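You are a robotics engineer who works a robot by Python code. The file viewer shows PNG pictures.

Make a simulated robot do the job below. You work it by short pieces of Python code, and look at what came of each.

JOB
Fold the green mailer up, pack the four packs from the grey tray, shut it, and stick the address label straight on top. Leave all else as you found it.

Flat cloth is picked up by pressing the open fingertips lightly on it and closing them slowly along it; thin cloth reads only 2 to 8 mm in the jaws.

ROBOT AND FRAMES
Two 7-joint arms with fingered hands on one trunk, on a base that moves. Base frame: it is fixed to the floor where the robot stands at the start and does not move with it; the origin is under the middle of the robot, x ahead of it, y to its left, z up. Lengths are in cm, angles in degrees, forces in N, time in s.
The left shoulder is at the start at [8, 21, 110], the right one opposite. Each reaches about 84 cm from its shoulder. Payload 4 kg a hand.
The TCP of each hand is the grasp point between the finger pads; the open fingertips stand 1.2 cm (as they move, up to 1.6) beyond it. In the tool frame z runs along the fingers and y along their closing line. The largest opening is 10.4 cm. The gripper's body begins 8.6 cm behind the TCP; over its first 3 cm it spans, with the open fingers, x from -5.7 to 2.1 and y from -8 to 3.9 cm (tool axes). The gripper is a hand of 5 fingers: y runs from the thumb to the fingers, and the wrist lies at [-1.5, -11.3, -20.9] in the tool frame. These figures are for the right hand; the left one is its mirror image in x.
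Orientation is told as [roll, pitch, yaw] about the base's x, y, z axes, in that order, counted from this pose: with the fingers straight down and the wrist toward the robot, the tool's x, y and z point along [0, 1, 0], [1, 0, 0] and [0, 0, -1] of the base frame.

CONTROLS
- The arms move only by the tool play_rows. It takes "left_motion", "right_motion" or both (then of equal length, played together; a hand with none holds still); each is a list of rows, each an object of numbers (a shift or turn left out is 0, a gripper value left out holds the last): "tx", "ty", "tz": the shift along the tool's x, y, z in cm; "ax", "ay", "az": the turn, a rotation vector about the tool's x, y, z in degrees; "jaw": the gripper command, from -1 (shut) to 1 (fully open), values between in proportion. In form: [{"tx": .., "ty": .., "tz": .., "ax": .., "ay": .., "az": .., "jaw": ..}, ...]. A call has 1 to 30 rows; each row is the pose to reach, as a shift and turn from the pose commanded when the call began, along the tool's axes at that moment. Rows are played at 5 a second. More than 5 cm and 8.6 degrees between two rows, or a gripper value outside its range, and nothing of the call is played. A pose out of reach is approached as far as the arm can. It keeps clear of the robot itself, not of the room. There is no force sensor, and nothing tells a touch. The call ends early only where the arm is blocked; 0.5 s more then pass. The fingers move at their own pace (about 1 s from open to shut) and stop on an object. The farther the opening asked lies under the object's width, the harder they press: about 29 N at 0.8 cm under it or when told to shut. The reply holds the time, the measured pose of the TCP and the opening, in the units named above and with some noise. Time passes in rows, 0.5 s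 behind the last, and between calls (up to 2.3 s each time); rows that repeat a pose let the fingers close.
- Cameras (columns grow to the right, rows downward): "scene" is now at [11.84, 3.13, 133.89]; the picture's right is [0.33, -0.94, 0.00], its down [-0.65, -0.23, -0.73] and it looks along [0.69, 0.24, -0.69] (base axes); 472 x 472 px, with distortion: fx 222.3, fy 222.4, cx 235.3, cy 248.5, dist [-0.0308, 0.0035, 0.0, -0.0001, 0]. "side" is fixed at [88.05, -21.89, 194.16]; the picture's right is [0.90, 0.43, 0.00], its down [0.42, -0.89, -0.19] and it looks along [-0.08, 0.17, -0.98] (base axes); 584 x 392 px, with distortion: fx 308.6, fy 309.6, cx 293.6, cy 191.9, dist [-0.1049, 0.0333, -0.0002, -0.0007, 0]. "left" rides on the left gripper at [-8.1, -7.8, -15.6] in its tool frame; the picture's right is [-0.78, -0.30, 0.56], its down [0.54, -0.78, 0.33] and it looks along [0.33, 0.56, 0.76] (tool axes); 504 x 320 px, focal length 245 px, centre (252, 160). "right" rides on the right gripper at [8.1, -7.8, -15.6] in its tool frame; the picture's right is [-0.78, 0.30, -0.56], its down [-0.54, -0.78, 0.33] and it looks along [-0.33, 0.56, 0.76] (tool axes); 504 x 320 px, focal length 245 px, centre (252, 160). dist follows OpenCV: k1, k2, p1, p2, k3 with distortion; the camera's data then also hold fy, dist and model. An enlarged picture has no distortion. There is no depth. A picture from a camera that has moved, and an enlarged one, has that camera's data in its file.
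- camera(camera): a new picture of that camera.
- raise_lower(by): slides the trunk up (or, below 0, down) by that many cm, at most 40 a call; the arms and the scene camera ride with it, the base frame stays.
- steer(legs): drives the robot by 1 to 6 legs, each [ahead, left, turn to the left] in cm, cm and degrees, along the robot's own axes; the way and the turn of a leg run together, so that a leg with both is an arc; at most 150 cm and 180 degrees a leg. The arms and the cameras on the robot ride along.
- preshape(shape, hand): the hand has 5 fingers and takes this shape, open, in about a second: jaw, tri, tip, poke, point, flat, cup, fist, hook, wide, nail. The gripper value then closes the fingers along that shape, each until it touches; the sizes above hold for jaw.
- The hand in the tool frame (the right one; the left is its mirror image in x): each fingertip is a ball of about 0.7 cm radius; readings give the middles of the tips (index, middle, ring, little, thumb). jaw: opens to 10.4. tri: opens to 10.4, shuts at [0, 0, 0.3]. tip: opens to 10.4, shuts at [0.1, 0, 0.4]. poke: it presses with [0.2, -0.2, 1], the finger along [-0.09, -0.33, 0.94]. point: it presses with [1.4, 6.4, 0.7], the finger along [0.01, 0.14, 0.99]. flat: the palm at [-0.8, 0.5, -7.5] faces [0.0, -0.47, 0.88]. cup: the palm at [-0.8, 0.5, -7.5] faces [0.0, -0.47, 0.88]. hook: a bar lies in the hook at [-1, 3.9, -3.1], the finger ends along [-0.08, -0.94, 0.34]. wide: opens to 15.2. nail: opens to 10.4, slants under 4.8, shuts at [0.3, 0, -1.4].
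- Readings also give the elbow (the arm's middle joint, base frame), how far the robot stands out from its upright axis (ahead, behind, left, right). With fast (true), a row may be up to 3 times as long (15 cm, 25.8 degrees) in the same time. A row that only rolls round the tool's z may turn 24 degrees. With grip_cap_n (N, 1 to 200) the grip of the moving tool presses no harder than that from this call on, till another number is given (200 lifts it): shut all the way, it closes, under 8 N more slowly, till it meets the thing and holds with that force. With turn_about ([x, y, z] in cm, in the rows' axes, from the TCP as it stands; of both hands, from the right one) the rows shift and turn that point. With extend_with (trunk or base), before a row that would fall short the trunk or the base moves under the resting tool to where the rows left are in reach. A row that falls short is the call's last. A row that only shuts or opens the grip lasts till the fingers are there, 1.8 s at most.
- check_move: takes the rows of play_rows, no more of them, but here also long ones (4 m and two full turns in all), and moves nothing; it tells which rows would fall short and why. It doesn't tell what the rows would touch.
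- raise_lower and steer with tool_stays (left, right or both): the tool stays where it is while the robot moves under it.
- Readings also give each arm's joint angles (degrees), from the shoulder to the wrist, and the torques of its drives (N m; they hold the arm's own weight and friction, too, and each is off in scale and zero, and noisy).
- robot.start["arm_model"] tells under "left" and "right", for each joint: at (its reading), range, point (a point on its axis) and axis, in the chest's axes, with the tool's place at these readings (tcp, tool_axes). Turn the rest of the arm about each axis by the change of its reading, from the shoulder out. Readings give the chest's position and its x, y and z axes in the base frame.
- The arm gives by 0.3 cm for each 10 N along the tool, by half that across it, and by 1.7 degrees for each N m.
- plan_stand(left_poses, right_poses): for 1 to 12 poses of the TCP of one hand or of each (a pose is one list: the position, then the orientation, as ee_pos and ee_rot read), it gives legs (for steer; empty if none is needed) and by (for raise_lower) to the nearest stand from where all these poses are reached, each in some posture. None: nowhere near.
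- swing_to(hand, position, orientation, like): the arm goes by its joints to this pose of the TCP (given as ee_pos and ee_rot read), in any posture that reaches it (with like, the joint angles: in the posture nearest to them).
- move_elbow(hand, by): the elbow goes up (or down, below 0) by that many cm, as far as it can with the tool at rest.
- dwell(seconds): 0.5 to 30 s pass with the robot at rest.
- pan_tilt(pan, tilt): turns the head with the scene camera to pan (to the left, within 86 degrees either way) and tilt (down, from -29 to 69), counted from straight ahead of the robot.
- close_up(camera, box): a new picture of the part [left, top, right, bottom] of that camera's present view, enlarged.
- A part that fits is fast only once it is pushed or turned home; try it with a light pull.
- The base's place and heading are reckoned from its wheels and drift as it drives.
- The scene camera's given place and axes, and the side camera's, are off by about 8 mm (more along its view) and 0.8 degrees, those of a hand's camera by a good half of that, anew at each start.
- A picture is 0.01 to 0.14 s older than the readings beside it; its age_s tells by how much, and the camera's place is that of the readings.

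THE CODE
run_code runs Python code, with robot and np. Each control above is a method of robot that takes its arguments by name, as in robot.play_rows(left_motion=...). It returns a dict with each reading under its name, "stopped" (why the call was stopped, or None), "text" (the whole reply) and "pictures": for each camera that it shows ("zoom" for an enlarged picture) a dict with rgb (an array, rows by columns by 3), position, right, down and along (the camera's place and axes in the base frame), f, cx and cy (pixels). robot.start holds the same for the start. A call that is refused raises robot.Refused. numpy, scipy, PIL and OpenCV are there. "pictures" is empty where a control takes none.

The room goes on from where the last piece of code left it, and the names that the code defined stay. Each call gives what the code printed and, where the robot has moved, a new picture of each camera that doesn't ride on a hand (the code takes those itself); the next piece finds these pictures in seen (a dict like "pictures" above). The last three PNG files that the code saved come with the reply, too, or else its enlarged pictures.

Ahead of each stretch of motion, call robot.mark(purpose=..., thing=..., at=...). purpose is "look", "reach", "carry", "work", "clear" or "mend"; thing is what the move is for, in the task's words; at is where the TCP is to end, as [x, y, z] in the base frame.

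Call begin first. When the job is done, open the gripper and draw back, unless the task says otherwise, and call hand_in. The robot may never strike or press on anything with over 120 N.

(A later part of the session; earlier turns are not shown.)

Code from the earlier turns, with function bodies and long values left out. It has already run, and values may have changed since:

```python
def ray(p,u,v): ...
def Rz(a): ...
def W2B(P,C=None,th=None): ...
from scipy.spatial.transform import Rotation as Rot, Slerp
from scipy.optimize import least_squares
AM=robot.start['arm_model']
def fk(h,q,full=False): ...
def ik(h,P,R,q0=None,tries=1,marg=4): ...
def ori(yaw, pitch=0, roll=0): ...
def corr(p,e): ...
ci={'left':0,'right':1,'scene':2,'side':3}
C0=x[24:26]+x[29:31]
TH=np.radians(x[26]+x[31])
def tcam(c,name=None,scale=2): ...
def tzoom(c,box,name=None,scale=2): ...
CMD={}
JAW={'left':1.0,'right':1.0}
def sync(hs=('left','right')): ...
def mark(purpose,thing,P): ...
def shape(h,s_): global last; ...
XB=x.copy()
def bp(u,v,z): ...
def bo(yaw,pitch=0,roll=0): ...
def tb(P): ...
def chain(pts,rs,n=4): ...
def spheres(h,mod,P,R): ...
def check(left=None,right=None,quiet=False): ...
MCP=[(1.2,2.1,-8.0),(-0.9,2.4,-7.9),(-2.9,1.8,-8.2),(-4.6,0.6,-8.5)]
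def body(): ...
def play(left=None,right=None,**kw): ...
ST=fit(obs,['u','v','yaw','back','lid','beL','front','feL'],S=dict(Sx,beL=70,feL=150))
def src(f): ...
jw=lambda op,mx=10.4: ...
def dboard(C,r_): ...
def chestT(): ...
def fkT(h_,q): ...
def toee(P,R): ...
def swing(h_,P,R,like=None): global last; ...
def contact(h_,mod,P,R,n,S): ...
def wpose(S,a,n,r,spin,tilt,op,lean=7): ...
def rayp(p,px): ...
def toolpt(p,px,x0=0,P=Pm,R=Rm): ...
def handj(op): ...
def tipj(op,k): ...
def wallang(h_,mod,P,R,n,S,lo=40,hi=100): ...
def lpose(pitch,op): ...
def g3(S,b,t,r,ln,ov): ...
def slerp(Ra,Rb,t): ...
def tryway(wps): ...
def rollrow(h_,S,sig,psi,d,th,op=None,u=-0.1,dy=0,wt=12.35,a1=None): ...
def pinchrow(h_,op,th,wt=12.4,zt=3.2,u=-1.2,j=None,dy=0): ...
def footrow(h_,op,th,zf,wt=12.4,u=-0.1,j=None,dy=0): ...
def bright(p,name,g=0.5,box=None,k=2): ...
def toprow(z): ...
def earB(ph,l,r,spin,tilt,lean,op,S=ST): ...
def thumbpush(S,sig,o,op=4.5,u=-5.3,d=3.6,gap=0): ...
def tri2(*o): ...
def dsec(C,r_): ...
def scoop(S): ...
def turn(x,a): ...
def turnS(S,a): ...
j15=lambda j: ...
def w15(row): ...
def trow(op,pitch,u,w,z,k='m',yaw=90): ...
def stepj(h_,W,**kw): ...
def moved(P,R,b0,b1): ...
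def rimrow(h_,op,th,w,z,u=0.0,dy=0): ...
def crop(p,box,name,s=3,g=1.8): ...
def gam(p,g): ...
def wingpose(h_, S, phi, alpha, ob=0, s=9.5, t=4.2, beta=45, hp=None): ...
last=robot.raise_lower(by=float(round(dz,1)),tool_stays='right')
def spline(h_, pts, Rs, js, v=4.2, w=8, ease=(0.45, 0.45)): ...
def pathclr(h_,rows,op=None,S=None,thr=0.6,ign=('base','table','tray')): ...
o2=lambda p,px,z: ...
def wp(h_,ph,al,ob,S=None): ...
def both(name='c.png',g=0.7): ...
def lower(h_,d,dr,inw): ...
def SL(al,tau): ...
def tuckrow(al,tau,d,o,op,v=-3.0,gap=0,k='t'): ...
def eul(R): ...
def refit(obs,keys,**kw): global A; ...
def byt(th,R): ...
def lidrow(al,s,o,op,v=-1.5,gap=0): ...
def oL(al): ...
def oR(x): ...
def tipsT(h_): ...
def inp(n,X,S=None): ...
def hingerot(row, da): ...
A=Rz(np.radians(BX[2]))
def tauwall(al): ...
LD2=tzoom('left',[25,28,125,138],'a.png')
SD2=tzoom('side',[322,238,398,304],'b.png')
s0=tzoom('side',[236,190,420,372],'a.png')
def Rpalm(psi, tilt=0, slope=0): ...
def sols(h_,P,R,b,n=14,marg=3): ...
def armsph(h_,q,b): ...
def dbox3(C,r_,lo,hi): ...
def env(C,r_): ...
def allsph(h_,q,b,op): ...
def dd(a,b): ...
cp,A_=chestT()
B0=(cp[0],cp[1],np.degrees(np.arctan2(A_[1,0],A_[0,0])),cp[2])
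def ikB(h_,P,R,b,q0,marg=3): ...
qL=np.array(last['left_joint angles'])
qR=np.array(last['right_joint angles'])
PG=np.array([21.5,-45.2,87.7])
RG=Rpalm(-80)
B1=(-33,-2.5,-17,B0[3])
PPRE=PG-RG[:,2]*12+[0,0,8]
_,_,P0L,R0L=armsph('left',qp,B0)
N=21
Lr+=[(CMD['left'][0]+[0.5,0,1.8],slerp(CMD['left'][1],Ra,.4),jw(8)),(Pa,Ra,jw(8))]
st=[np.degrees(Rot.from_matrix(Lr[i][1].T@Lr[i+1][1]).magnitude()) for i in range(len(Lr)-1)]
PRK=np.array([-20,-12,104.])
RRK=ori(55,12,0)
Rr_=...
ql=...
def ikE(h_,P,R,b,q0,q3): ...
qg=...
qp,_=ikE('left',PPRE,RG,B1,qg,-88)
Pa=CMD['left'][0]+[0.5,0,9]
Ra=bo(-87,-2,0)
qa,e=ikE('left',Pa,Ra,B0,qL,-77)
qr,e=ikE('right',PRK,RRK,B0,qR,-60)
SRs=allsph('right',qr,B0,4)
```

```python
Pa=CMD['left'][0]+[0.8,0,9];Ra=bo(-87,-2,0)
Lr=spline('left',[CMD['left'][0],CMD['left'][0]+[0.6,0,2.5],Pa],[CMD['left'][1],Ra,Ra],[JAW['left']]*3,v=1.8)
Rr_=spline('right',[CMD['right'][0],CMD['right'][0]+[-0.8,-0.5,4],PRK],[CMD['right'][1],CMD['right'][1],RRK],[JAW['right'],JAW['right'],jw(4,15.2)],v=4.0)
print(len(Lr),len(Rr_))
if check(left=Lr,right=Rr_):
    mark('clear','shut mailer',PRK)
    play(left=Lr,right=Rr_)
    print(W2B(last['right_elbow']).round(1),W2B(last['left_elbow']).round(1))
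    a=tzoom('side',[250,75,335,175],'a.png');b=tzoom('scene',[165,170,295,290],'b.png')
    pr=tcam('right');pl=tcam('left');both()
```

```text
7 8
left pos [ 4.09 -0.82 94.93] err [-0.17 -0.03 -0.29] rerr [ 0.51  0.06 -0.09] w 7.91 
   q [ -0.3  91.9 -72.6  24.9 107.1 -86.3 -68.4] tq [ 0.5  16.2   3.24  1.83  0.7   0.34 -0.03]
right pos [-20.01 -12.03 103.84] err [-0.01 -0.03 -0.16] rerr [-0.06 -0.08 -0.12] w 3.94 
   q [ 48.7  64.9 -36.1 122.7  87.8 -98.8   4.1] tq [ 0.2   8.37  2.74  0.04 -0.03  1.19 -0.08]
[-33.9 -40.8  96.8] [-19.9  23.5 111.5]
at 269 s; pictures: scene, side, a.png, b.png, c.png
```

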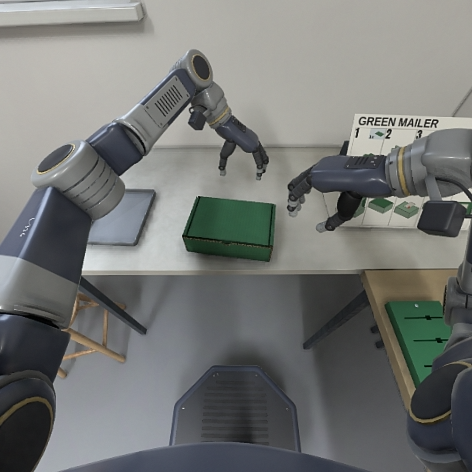

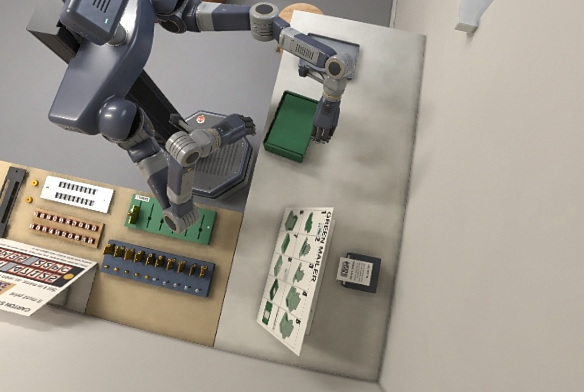

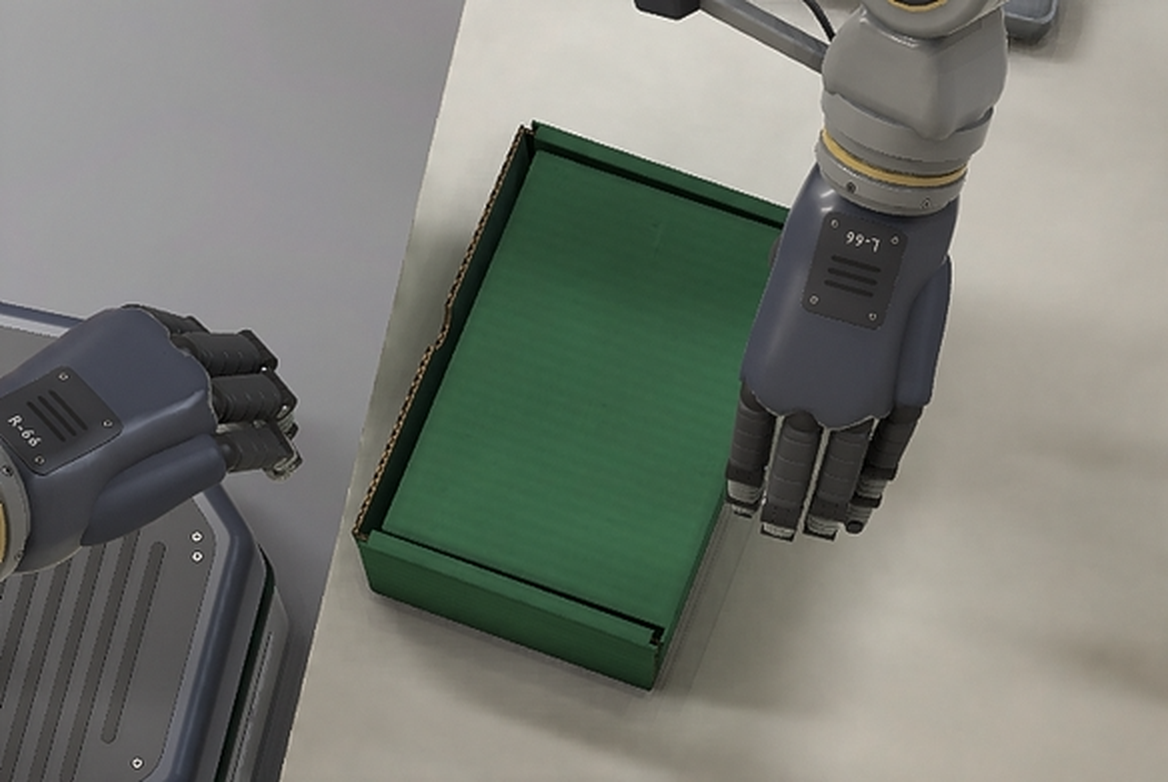

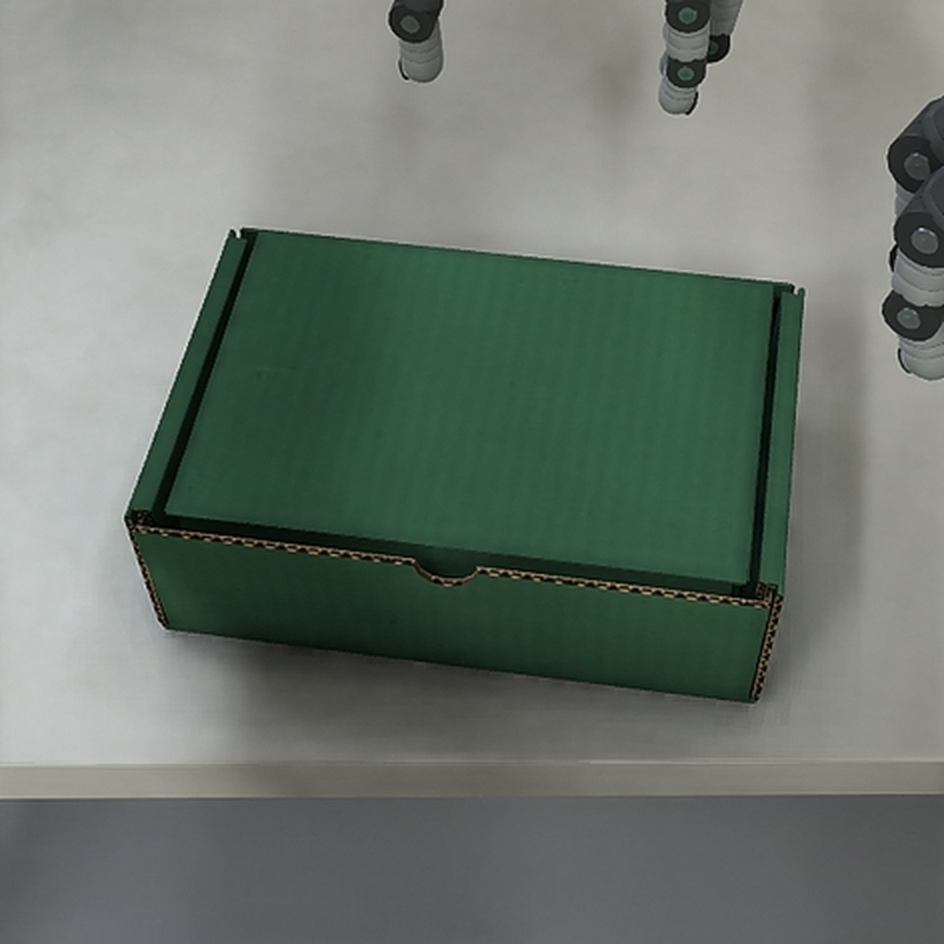

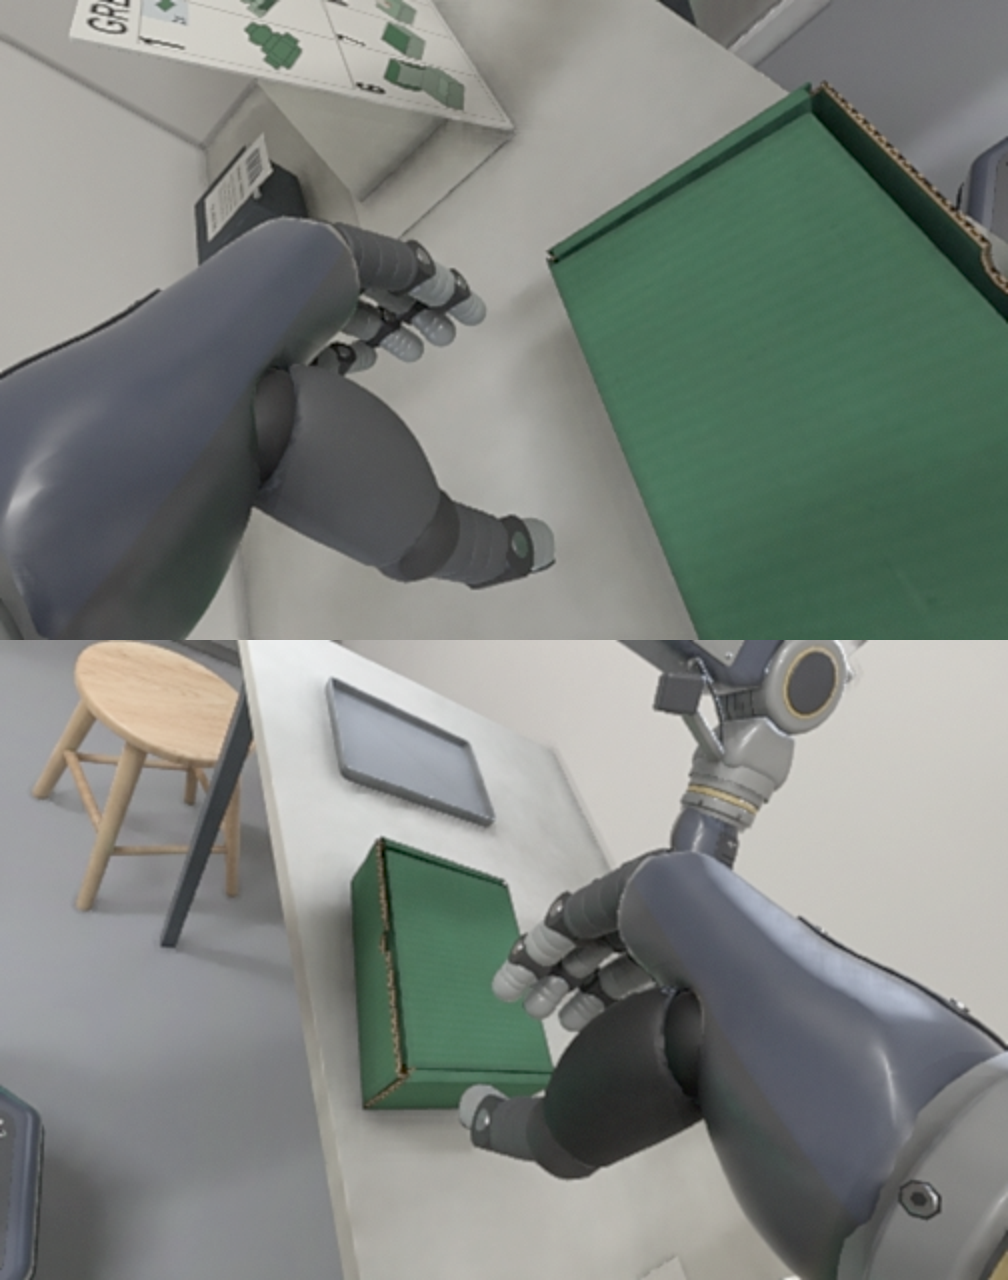

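```python
obs=[(b,(165,514),'lid',(28.65,10.4)),(b,(748,584),'lid',(28.65,-10.4)),(b,(257,232),'lid',(14.35,10.4)),(b,(776,284),'lid',(14.35,-10.4)),(b,(167,628),'base',(-7.4,11.45)),(b,(756,701),'base',(-7.4,-11.45)),
(a,(537,151),'lid',(28.65,10.4)),(a,(383,529),'lid',(28.65,-10.4)),(a,(372,589),'base',(-7.4,-11.45)),(a,(651,688),'base',(7.35,-11.45))]
refit(obs,['u','v','yaw','lid'])
print(tri2((b,(165,514)),(a,(537,151))),tri2((b,(748,584)),(a,(383,529))))
SC_before=tcam('scene');BZ_before=b;SD_before=a;PL_before=pl
C0s,THs=np.array(C0,float).copy(),TH
def fix(c,p):
    q=corr(p,XB[6*ci[c]:6*ci[c]+6]);C_,T_=C0,TH
    if c=='side':
        Rr=Rz(np.radians(XB[31]));c0=np.r_[XB[24:26],0]
        q['position']=Rr@(q['position']-c0)+c0+np.r_[XB[29:31],0]
        for k in('right','down','along'): q[k]=Rr@q[k]
        C_,T_=C0s,THs
    q['position']=W2B(q['position'],C_,T_)
    for k in('right','down','along'): q[k]=Rz(-T_)@q[k]
    return q
PPRE=PG-RG[:,2]*15+[0,0,9]
qp,e=ikE('left',PPRE,RG,B1,qp,-88);_,_,P0L,R0L=armsph('left',qp,B0);print(qp.round(),e,P0L.round(1))
qa=np.array(last['left_joint angles']);qr=np.array(last['right_joint angles']);SRs=allsph('right',qr,B0,4)
for t in np.linspace(0,1,9):
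    q=qa+(qp-qa)*t;S_=allsph('left',q,B0,10.4);print(round(t,2),armsph('left',q,B0)[2].round(1),{k:float(v) for k,v in env(*S_).items() if k in('box','board','table')},dd(S_,SRs))
for t in (0.2,0.4,0.6,0.8,1):
    b_=tuple(np.array(B0)+(np.array(B1)-np.array(B0))*t);print(t,{k:float(v) for k,v in env(*allsph('left',qp,b_,10.4)).items()},{k:float(v) for k,v in env(*allsph('right',qr,b_,4)).items()})
```

```text
{'u': -5.43, 'v': 1.43, 'yaw': -8.35, 'lid': 94.92} res [ 3.9 -0.6 -1.2 -3.2  3.5  1.6 -4.6  0.8  0.3  2.2 -2.8  1.4  0.6  2.4  1.4  0.9  0.4 -0.5 -3.1 -1.5]
alpha -1.8
(array([-10.46,  12.8 ,  86.76]), [0.01, 0.01]) (array([-13.53,  -7.9 ,  86.72]), [0.04, 0.04])
[ 22.  83. -88.  84. -96.  38.  -2.] 2.915324448974792e-14 [  0.  -10.8  96.7]
0.0 [ 4.  -0.8 95.3] {'board': 20.8, 'box': 6.5, 'table': 13.8} 18.1
0.12 [12.5  5.1 93.7] {'board': 26.2, 'box': 9.8, 'table': 10.6} 20.0
0.25 [20.   9.1 98. ] {'board': 30.9, 'box': 14.4, 'table': 14.6} 21.9
0.38 [ 23.9   8.4 105.8] {'board': 30.2, 'box': 13.3, 'table': 20.8} 20.7
0.5 [ 23.    2.9 112.9] {'board': 25.3, 'box': 14.2, 'table': 21.6} 19.0
0.62 [ 17.5  -4.9 115.5] {'board': 18.4, 'box': 15.4, 'table': 22.7} 17.1
0.75 [  9.9 -11.4 112.2] {'board': 13.0, 'box': 15.6, 'table': 22.3} 14.5
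0.88 [  3.3 -13.6 104.7] {'board': 13.1, 'box': 9.0, 'table': 16.5} 9.4
1.0 [  0.  -10.8  96.7] {'board': 17.0, 'box': 1.8, 'table': 9.3} 10.8
0.2 {'board': 12.4, 'box': 2.1, 'disp': 31.2, 'table': 9.3, 'wall': 34.5, 'sec': 26.2} {'board': 24.1, 'box': 16.3, 'disp': 46.0, 'table': 15.7, 'wall': 52.7, 'sec': 8.4}
0.4 {'board': 8.5, 'box': 4.3, 'disp': 25.7, 'table': 9.3, 'wall': 29.4, 'sec': 26.5} {'board': 19.6, 'box': 16.9, 'disp': 41.4, 'table': 14.3, 'wall': 48.7, 'sec': 8.0}
0.6 {'board': 5.6, 'box': 8.3, 'disp': 20.3, 'table': 9.3, 'wall': 24.6, 'sec': 27.8} {'board': 15.2, 'box': 17.7, 'disp': 37.1, 'table': 13.0, 'wall': 44.9, 'sec': 6.7}
0.8 {'board': 4.2, 'box': 13.1, 'disp': 15.2, 'table': 9.3, 'wall': 20.0, 'sec': 29.7} {'board': 11.1, 'box': 18.7, 'disp': 33.1, 'table': 12.0, 'wall': 41.3, 'sec': 5.7}
1 {'board': 6.4, 'box': 15.2, 'disp': 10.5, 'table': 9.3, 'wall': 15.6, 'sec': 32.0} {'board': 7.3, 'box': 20.0, 'disp': 29.3, 'table': 11.2, 'wall': 37.7, 'sec': 5.0}
at 269 s; pictures: none, as the robot has not moved
```

```python
PPRE=PG-RG[:,2]*15+[0,0,10.5]
qp,e=ikE('left',PPRE,RG,B1,qp,-88);_,_,P0L,R0L=armsph('left',qp,B0)
mark('reach','address label',PG)
shape('left','tip')
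swing('left',P0L,R0L,like=qp)
print(W2B(last['left_elbow']).round(1))
ql=np.array(last['left_joint angles'])
for t in (0,0.2,0.4,0.6,0.8,1):
    b_=tuple(np.array(B0)+(np.array(B1)-np.array(B0))*t);print(t,{k:float(v) for k,v in env(*allsph('left',ql,b_,10.4)).items()})
pl=tcam('left');bright(pl,'c.png',0.7)
b=tzoom('scene',[150,90,390,290],'b.png')
```

```text
left tip 10.19 [[0.07, 5.73, 0.26], [0.93, -0.29, -4.5], [2.6, -0.72, -5.3], [3.55, -0.87, -5.84], [0.05, -5.82, 0.2]]
code242:6: UserWarning: Gimbal lock detected. Setting third angle to zero since it is not possible to uniquely determine all angles.
  swing('left',P0L,R0L,like=qp)
left pos [ -0.   -10.85  98.22] err [-0.03 -0.03  0.02] rerr [-0.06  0.08  0.05] w 10.19 
   q [ 21.9  85.4 -87.8  84.9 -94.6  38.6  -0.3] tq [-0.27 12.48  6.84  0.6   0.08 -0.92 -0.12]
[-23.1  35.1 108.4]
0 {'board': 17.2, 'box': 3.5, 'disp': 37.2, 'table': 11.0, 'wall': 40.0, 'sec': 27.5}
0.2 {'board': 12.5, 'box': 3.8, 'disp': 31.5, 'table': 11.0, 'wall': 34.8, 'sec': 26.7}
0.4 {'board': 8.4, 'box': 5.7, 'disp': 26.0, 'table': 11.0, 'wall': 29.7, 'sec': 27.0}
0.6 {'board': 5.4, 'box': 9.1, 'disp': 20.7, 'table': 11.0, 'wall': 24.9, 'sec': 28.3}
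0.8 {'board': 3.2, 'box': 13.6, 'disp': 15.7, 'table': 11.0, 'wall': 20.3, 'sec': 30.1}
1 {'board': 5.3, 'box': 16.3, 'disp': 11.1, 'table': 11.0, 'wall': 15.9, 'sec': 32.4}
at 275 s; pictures: scene, side, c.png, b.png
```

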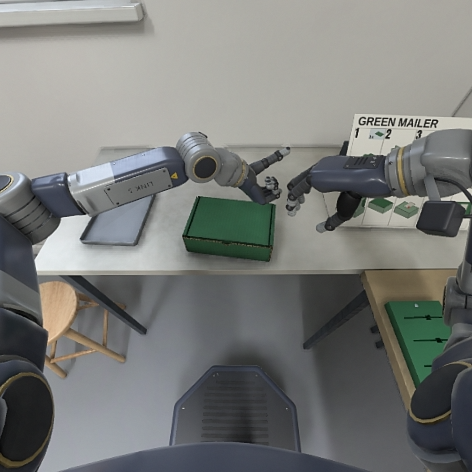

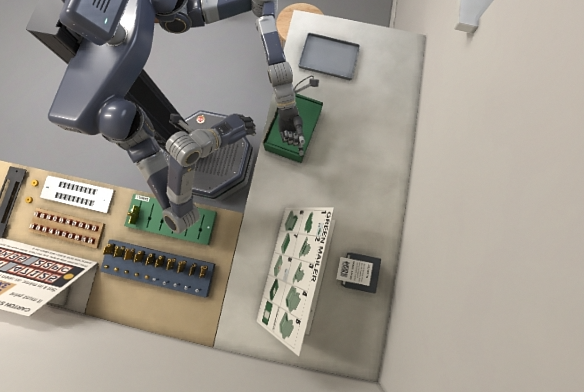

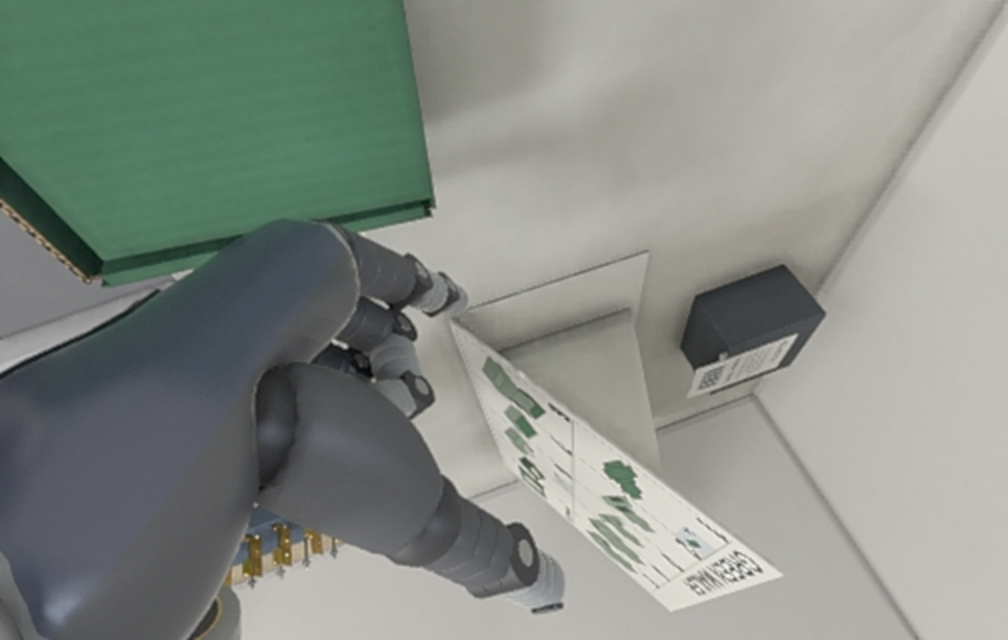

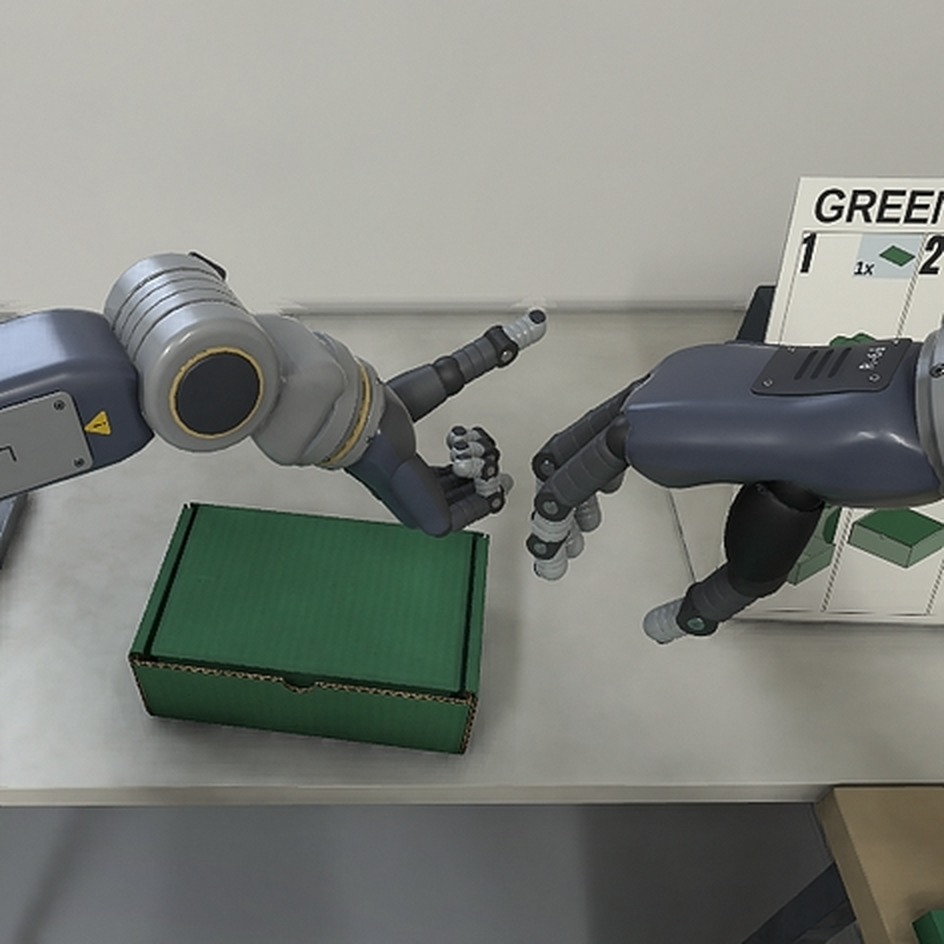

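```python
print('wedge',o2(pl,(632,312),80.4).round(1),o2(pl,(505,352),80.4).round(1),'plate',o2(pl,(648,251),80.3).round(1))
print('board TL',tri2((pl,(783,574)),(s0,(599,72))),'BL',tri2((pl,(452,320)),(s0,(399,72))),'TR',tri2((pl,(669,610)),(s0,(456,698))))
LD3=tzoom('left',[325,125,425,205],'a.png');bright(LD3,'a.png',0.7)
```

```text
wedge [ 16.5 -38.9  80.4] [  2.3 -37.7  80.4] plate [ 17.5 -29.4  80.3]
board TL (array([ 13.37, -29.84, 106.5 ]), [0.17, 0.17]) BL (array([ -1.65, -29.27,  80.26]), [0.33, 0.33]) TR (array([ 11.5 , -71.48, 106.63]), [0.12, 0.12])
at 275 s; pictures: a.png
```

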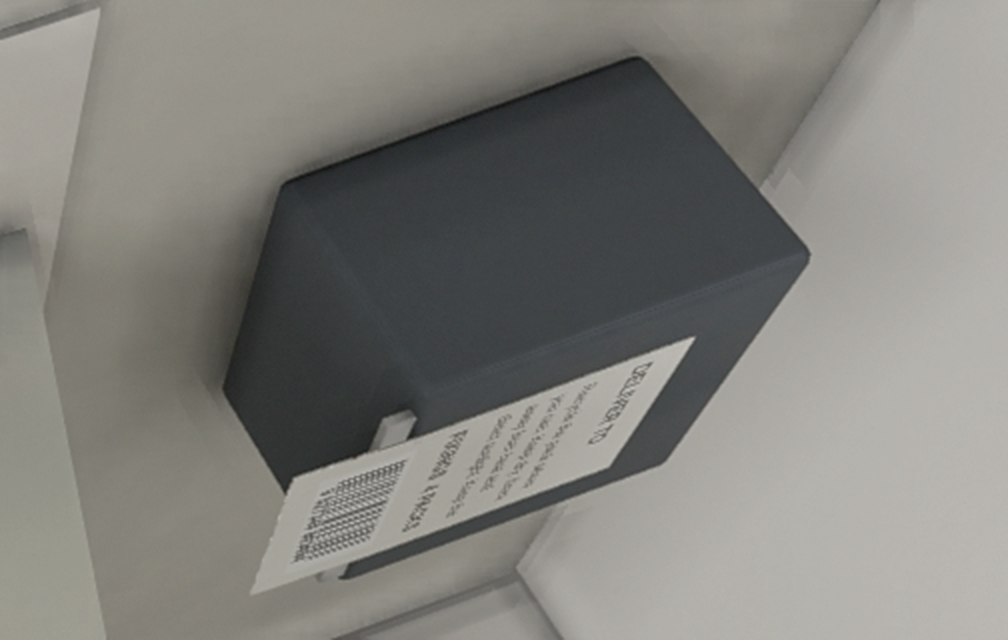

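```python
def onv(p,px,v):
    o,d=ray(p,px[0]/2-.25,px[1]/2-.25);return (o+d*(v-o[1])/d[1]).round(1)
print('foot',tri2((pl,(632,314)),(s0,(573,212))),tri2((PL_before,(357,200)),(s0,(573,212))),tri2((pl,(632,314)),(PL_before,(357,200))))
print('edge',[onv(pl,px,-38.5) for px in [(632,314),(645,390),(660,470)]],[onv(PL_before,px,-38.5) for px in [(357,200),(305,137),(258,80)]])
for nm,p1,p2,p3 in [('near-left',(294,478),(348,218),(444,176)),('near-right',(250,594),(303,476),(437,55)),('far-left',(696,336),(726,296),(244,419)),('far-right',(611,466),(686,557),(252,284)),('bar left near top',(386,427),(433,195),(386,266))]:
    print(nm,tri2((LD3,p1),(SD2,p2)),tri2((LD3,p1),(SD2,p2),(LD2,p3)))
z1=tzoom('left',[240,110,400,290],'a.png');bright(z1,'a.png',0.7)
z2=tzoom('side',[310,222,350,262],'b.png')
```

```text
foot (array([ 15.99, -38.32,  80.93]), [0.22, 0.22]) (array([ 15.8 , -38.37,  80.97]), [0.03, 0.03]) (array([ 16.95, -40.75,  79.5 ]), [0.1, 0.1])
edge [array([ 16.3, -38.5,  80.8]), array([ 13.7, -38.5,  89.1]), array([ 11.5, -38.5,  96.5])] [array([ 15.9, -38.5,  80.9]), array([ 13.2, -38.5,  89.4]), array([ 11.3, -38.5,  95.3])]
near-left (array([ 20.67, -42.85,  87.48]), [0.21, 0.21]) (array([ 20.52, -42.92,  87.58]), [0.37, 0.07, 0.31])
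near-right (array([ 20.65, -50.43,  87.57]), [0.17, 0.17]) (array([ 20.51, -50.49,  87.61]), [0.33, 0.03, 0.31])
far-left (array([ 32.  , -42.71,  87.68]), [0.25, 0.25]) (array([ 31.85, -42.79,  87.8 ]), [0.41, 0.11, 0.32])
far-right (array([ 32.02, -50.29,  87.76]), [0.25, 0.25]) (array([ 31.85, -50.38,  87.85]), [0.44, 0.08, 0.37])
bar left near top (array([ 23.02, -41.66,  87.48]), [0.21, 0.21]) (array([ 23.06, -41.61,  87.67]), [0.2, 0.29, 0.22])
at 275 s; pictures: a.png, b.png
```

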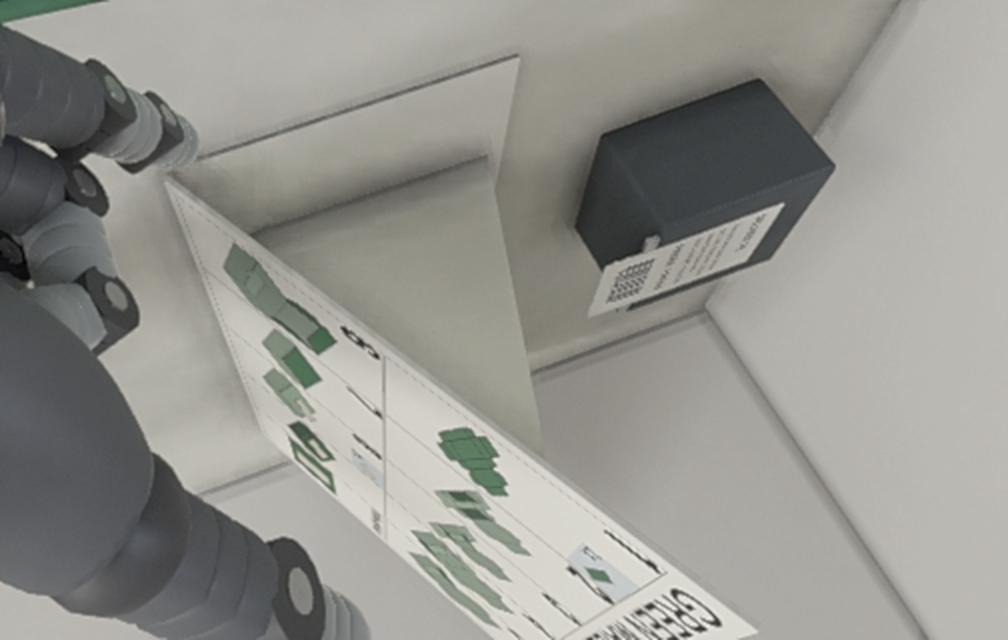

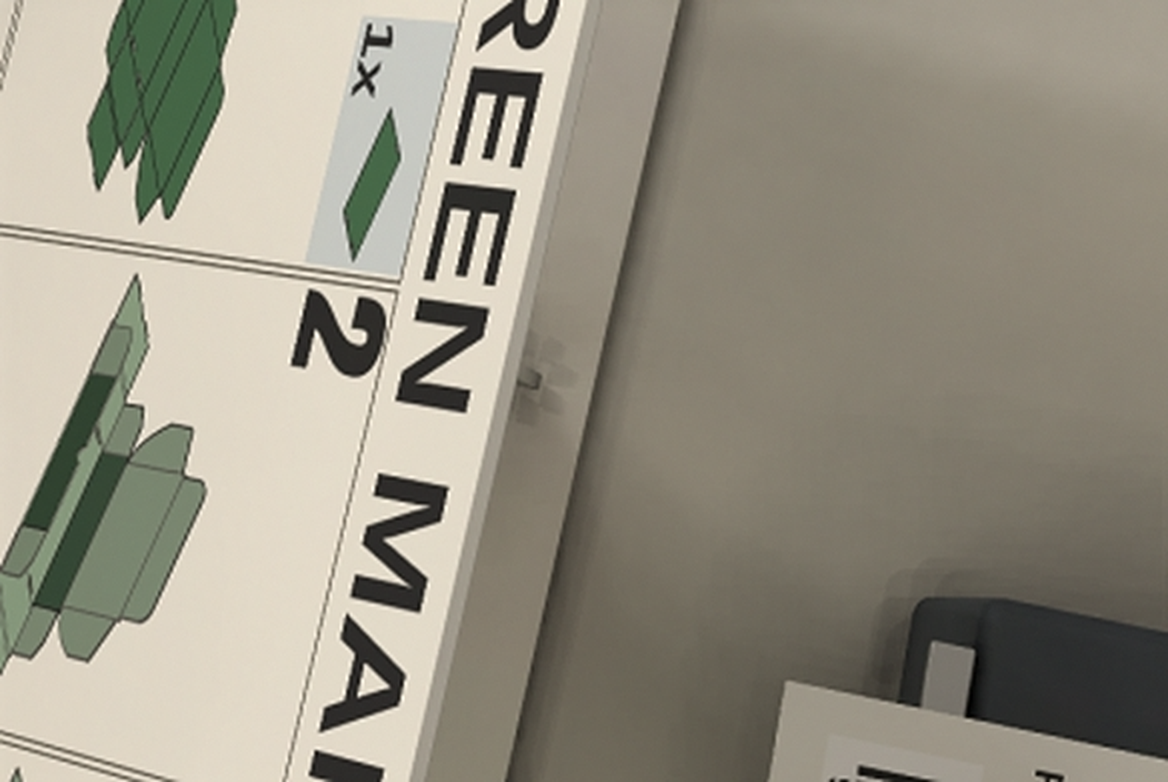

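```python
print(MCP)
def handtip(op):
    o=body();X=[0,5.5,10.4,15.2]
    def f(a): return np.array([np.interp(op,X,[k[0] for k in a]),np.interp(op,X,[k[1] for k in a])])
    pip=f([(2.9,-3.6),(4.45,-4.4),(6.0,-5.3),(6.7,-6.4)]);dip=f([(1.8,-1.5),(4.1,-1.9),(6.5,-2.3),(8.5,-4.0)])
    t=(-0.05,op/2+0.68,0.33);m_=MCP[0]
    o+=chain([m_,(0.55*m_[0],pip[0],pip[1]),(0.25*m_[0],dip[0],dip[1]),t],[0.95,0.88,0.8,0.72],4)
    for m_,t,sh in zip(MCP[1:],[(-0.93,-0.29,-4.5),(-2.6,-0.72,-5.3),(-3.55,-0.87,-5.84)],[0,-0.7,-1.7]):
        o+=chain([m_,(m_[0],3.1+sh*0.4,-2.8+sh),(0.5*(m_[0]+t[0]),0.4+sh*0.3,-2.3+sh),t],[0.95,0.9,0.82,0.72],4)
    mc=f([(-4.1,-5.5),(-4.3,-5.6),(-4.2,-5.5),(-5.1,-6.2)]);ip=f([(-2.4,-2.0),(-4.1,-2.0),(-5.35,-2.1),(-7.1,-3.4)])
    o+=chain([(0.3,-2.0,-9.4),(0.1,*mc),(0,*ip),(0,-op/2-0.75,0.25)],[1.55,1.1,0.92,0.8],5)
    return o
def dstrut(C,r_):
    a=np.array([16.2,80.6]);b=np.array([10,100.6]);X=C[:,[0,2]];t=np.clip((X-a)@(b-a)/((b-a)@(b-a)),0,1);F=a+t[:,None]*(b-a)
    d=np.where(X[:,0]>F[:,0],np.linalg.norm(X-F,axis=1),0);d=np.where(X[:,1]>100.6,np.linalg.norm(X-F,axis=1),d)
    return np.hypot(d,np.maximum(0,np.abs(C[:,1]+38.5)-0.25))-r_
env0=env
def env(C,r_):
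    o={k:float(v) for k,v in env0(C,r_).items()};o['strut']=round(float(dstrut(C,r_).min()),1);return o
def allsph(h_,q,b,op):
    C,r_,P,R=armsph(h_,q,b);C2,r2=spheres(h_,handtip(op) if h_=='left' else handj(op),P,R);return np.r_[C,C2],np.r_[r_,r2]
def arcB(b,leg,t=1):
    th=np.radians(leg[2]*t);a_,l_=leg[0]*t,leg[1]*t
    d=np.array([a_*np.sin(th)/th-l_*(1-np.cos(th))/th,a_*(1-np.cos(th))/th+l_*np.sin(th)/th,0]) if abs(th)>1e-6 else np.array([a_,l_,0])
    d=Rz(np.radians(b[2]))@d;return (b[0]+d[0],b[1]+d[1],b[2]+leg[2]*t,b[3])
LEG=[27,1,-16.6];B1=arcB(B0,LEG);print(np.round(B1,1))
for psi,v_ in [(-86,-44.6),(-90,-44.6),(-93,-44.6),(-90,-45.5)]:
    qg,e=ikE('left',(21.6,v_,87.65),Rpalm(psi),B1,ql,-88);print(psi,v_,qg.round(),round(e,2),env(*allsph('left',qg,B1,2.5)))
for t in (0.4,0.6,0.7,0.8,0.9,1):
    b_=arcB(B0,LEG,t);print(t,env(*allsph('left',ql,b_,10.4)),env(*allsph('right',qr,b_,4)))
```

```text
[(1.2, 2.1, -8.0), (-0.9, 2.4, -7.9), (-2.9, 1.8, -8.2), (-4.6, 0.6, -8.5)]
[-30.9  -2.  -16.9 111. ]
-86 -44.6 [-10.  76. -88.  41. -73.  32. -35.] 0.0 {'board': 5.4, 'box': 11.0, 'disp': 0.7, 'table': 3.1, 'wall': 11.1, 'sec': 32.4, 'strut': 1.1}
-90 -44.6 [-11.  76. -88.  36. -64.  35. -46.] 0.0 {'board': 6.5, 'box': 11.2, 'disp': 0.4, 'table': 3.1, 'wall': 9.9, 'sec': 33.0, 'strut': 1.4}
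-93 -44.6 [-12.  77. -88.  33. -58.  39. -54.] 0.0 {'board': 7.4, 'box': 11.3, 'disp': 0.2, 'table': 3.1, 'wall': 9.1, 'sec': 33.2, 'strut': 1.6}
-90 -45.5 [-13.  76. -88.  33. -62.  36. -48.] 0.0 {'board': 6.1, 'box': 11.2, 'disp': 0.3, 'table': 3.1, 'wall': 9.9, 'sec': 33.0, 'strut': 1.5}
0.4 {'board': 10.7, 'box': 7.6, 'disp': 26.6, 'table': 11.0, 'wall': 28.8, 'sec': 30.2, 'strut': 19.4} {'board': 19.5, 'box': 16.5, 'disp': 41.4, 'table': 13.7, 'wall': 47.8, 'sec': 8.4, 'strut': -5.9}
0.6 {'board': 6.8, 'box': 10.7, 'disp': 21.3, 'table': 11.0, 'wall': 23.6, 'sec': 31.4, 'strut': 15.6} {'board': 14.9, 'box': 17.1, 'disp': 36.8, 'table': 12.4, 'wall': 43.6, 'sec': 7.6, 'strut': -4.4}
0.7 {'board': 5.5, 'box': 12.5, 'disp': 18.7, 'table': 11.0, 'wall': 21.0, 'sec': 32.2, 'strut': 13.8} {'board': 12.5, 'box': 17.6, 'disp': 34.6, 'table': 11.8, 'wall': 41.5, 'sec': 7.0, 'strut': -3.6}
0.8 {'board': 5.1, 'box': 14.6, 'disp': 16.1, 'table': 11.0, 'wall': 18.6, 'sec': 33.1, 'strut': 12.3} {'board': 10.2, 'box': 18.1, 'disp': 32.4, 'table': 11.4, 'wall': 39.5, 'sec': 6.4, 'strut': -2.7}
0.9 {'board': 5.8, 'box': 16.7, 'disp': 13.5, 'table': 11.0, 'wall': 16.2, 'sec': 34.2, 'strut': 11.1} {'board': 7.9, 'box': 18.8, 'disp': 30.3, 'table': 11.0, 'wall': 37.5, 'sec': 6.1, 'strut': -1.8}
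1 {'board': 6.4, 'box': 16.5, 'disp': 11.1, 'table': 11.0, 'wall': 13.8, 'sec': 35.4, 'strut': 10.5} {'board': 5.7, 'box': 19.8, 'disp': 28.3, 'table': 10.7, 'wall': 35.6, 'sec': 5.9, 'strut': -0.9}
at 275 s; pictures: none, as the robot has not moved
```

```python
mark('reach','address label',PG)
last=robot.steer(legs=[LEG]);print(last['stopped']);print(last['robot x, y, heading'],last['stands out'])
sync(['left','right'])
cp,A_=chestT();print(cp.round(1),np.degrees(np.arctan2(A_[1,0],A_[0,0])).round(1),CMD['left'][0].round(1),CMD['right'][0].round(1))
pl=tcam('left');bright(pl,'c.png',0.7)
a=tzoom('side',[290,150,410,310],'a.png');sc=tcam('scene','b.png')
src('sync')
```

```text
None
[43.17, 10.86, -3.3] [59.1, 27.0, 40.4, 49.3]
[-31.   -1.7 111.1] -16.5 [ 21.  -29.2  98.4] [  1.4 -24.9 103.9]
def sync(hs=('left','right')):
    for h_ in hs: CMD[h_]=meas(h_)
at 278 s; pictures: scene, side, c.png, a.png, b.png
```

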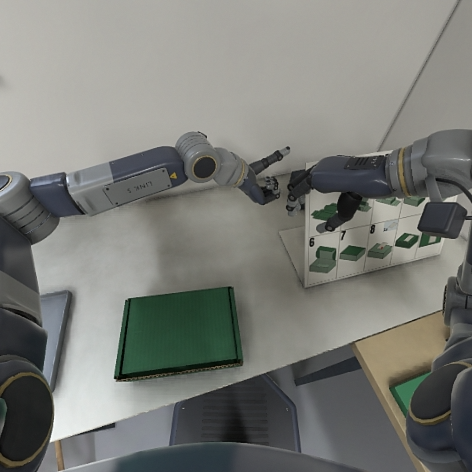

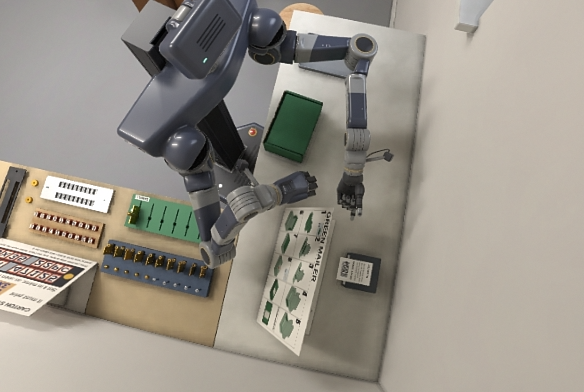

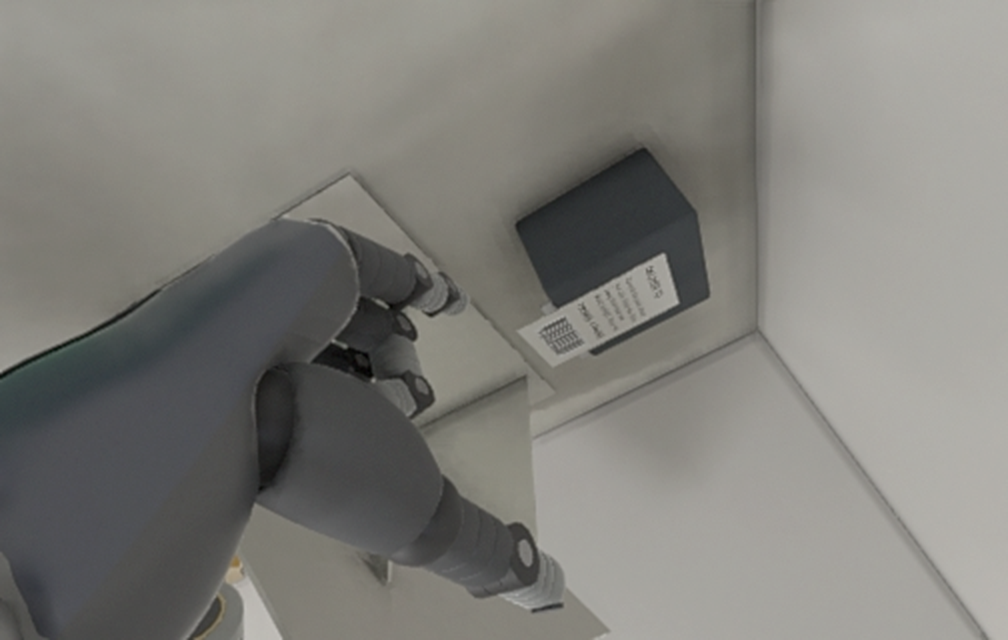

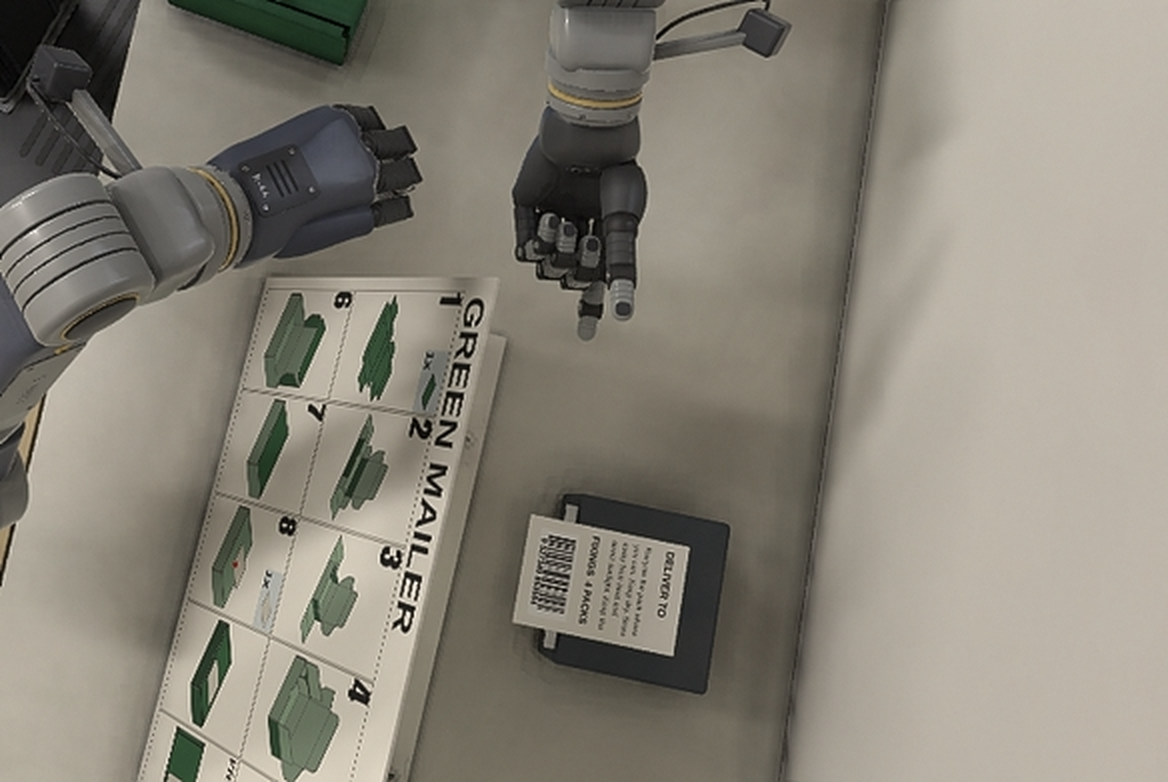

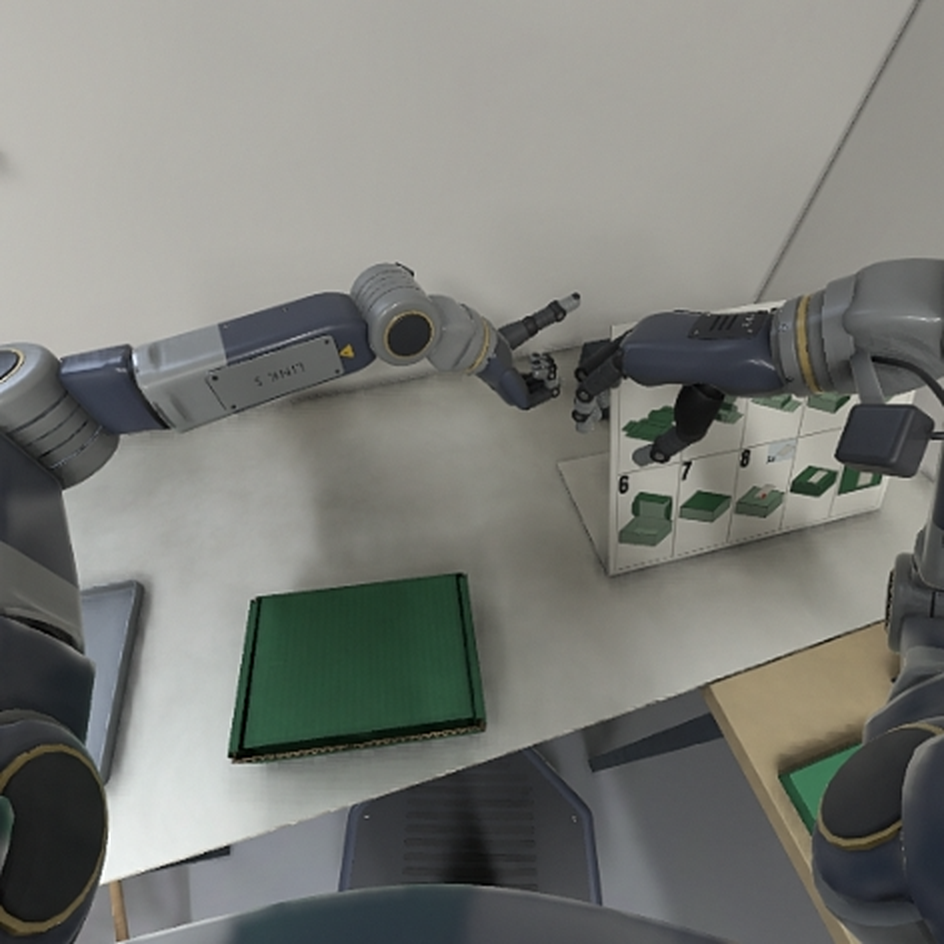

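```python
tl=tipsT('left');print(tl[[0,4]].round(2))
sz=tzoom('side',[330,195,385,300],'b.png')
LD4=tzoom('left',[245,65,365,195],'a.png');bright(LD4,'a.png',0.7)
print(o2(a,(588,328),tl[0][2]).round(2),o2(a,(622,308),tl[4][2]).round(2))
```

```text
[[ 21.02 -29.49  92.63]
 [ 21.01 -29.39 104.18]]
[ 21.28 -29.74  92.63] [ 21.21 -29.79 104.18]
at 278 s; pictures: b.png, a.png
```

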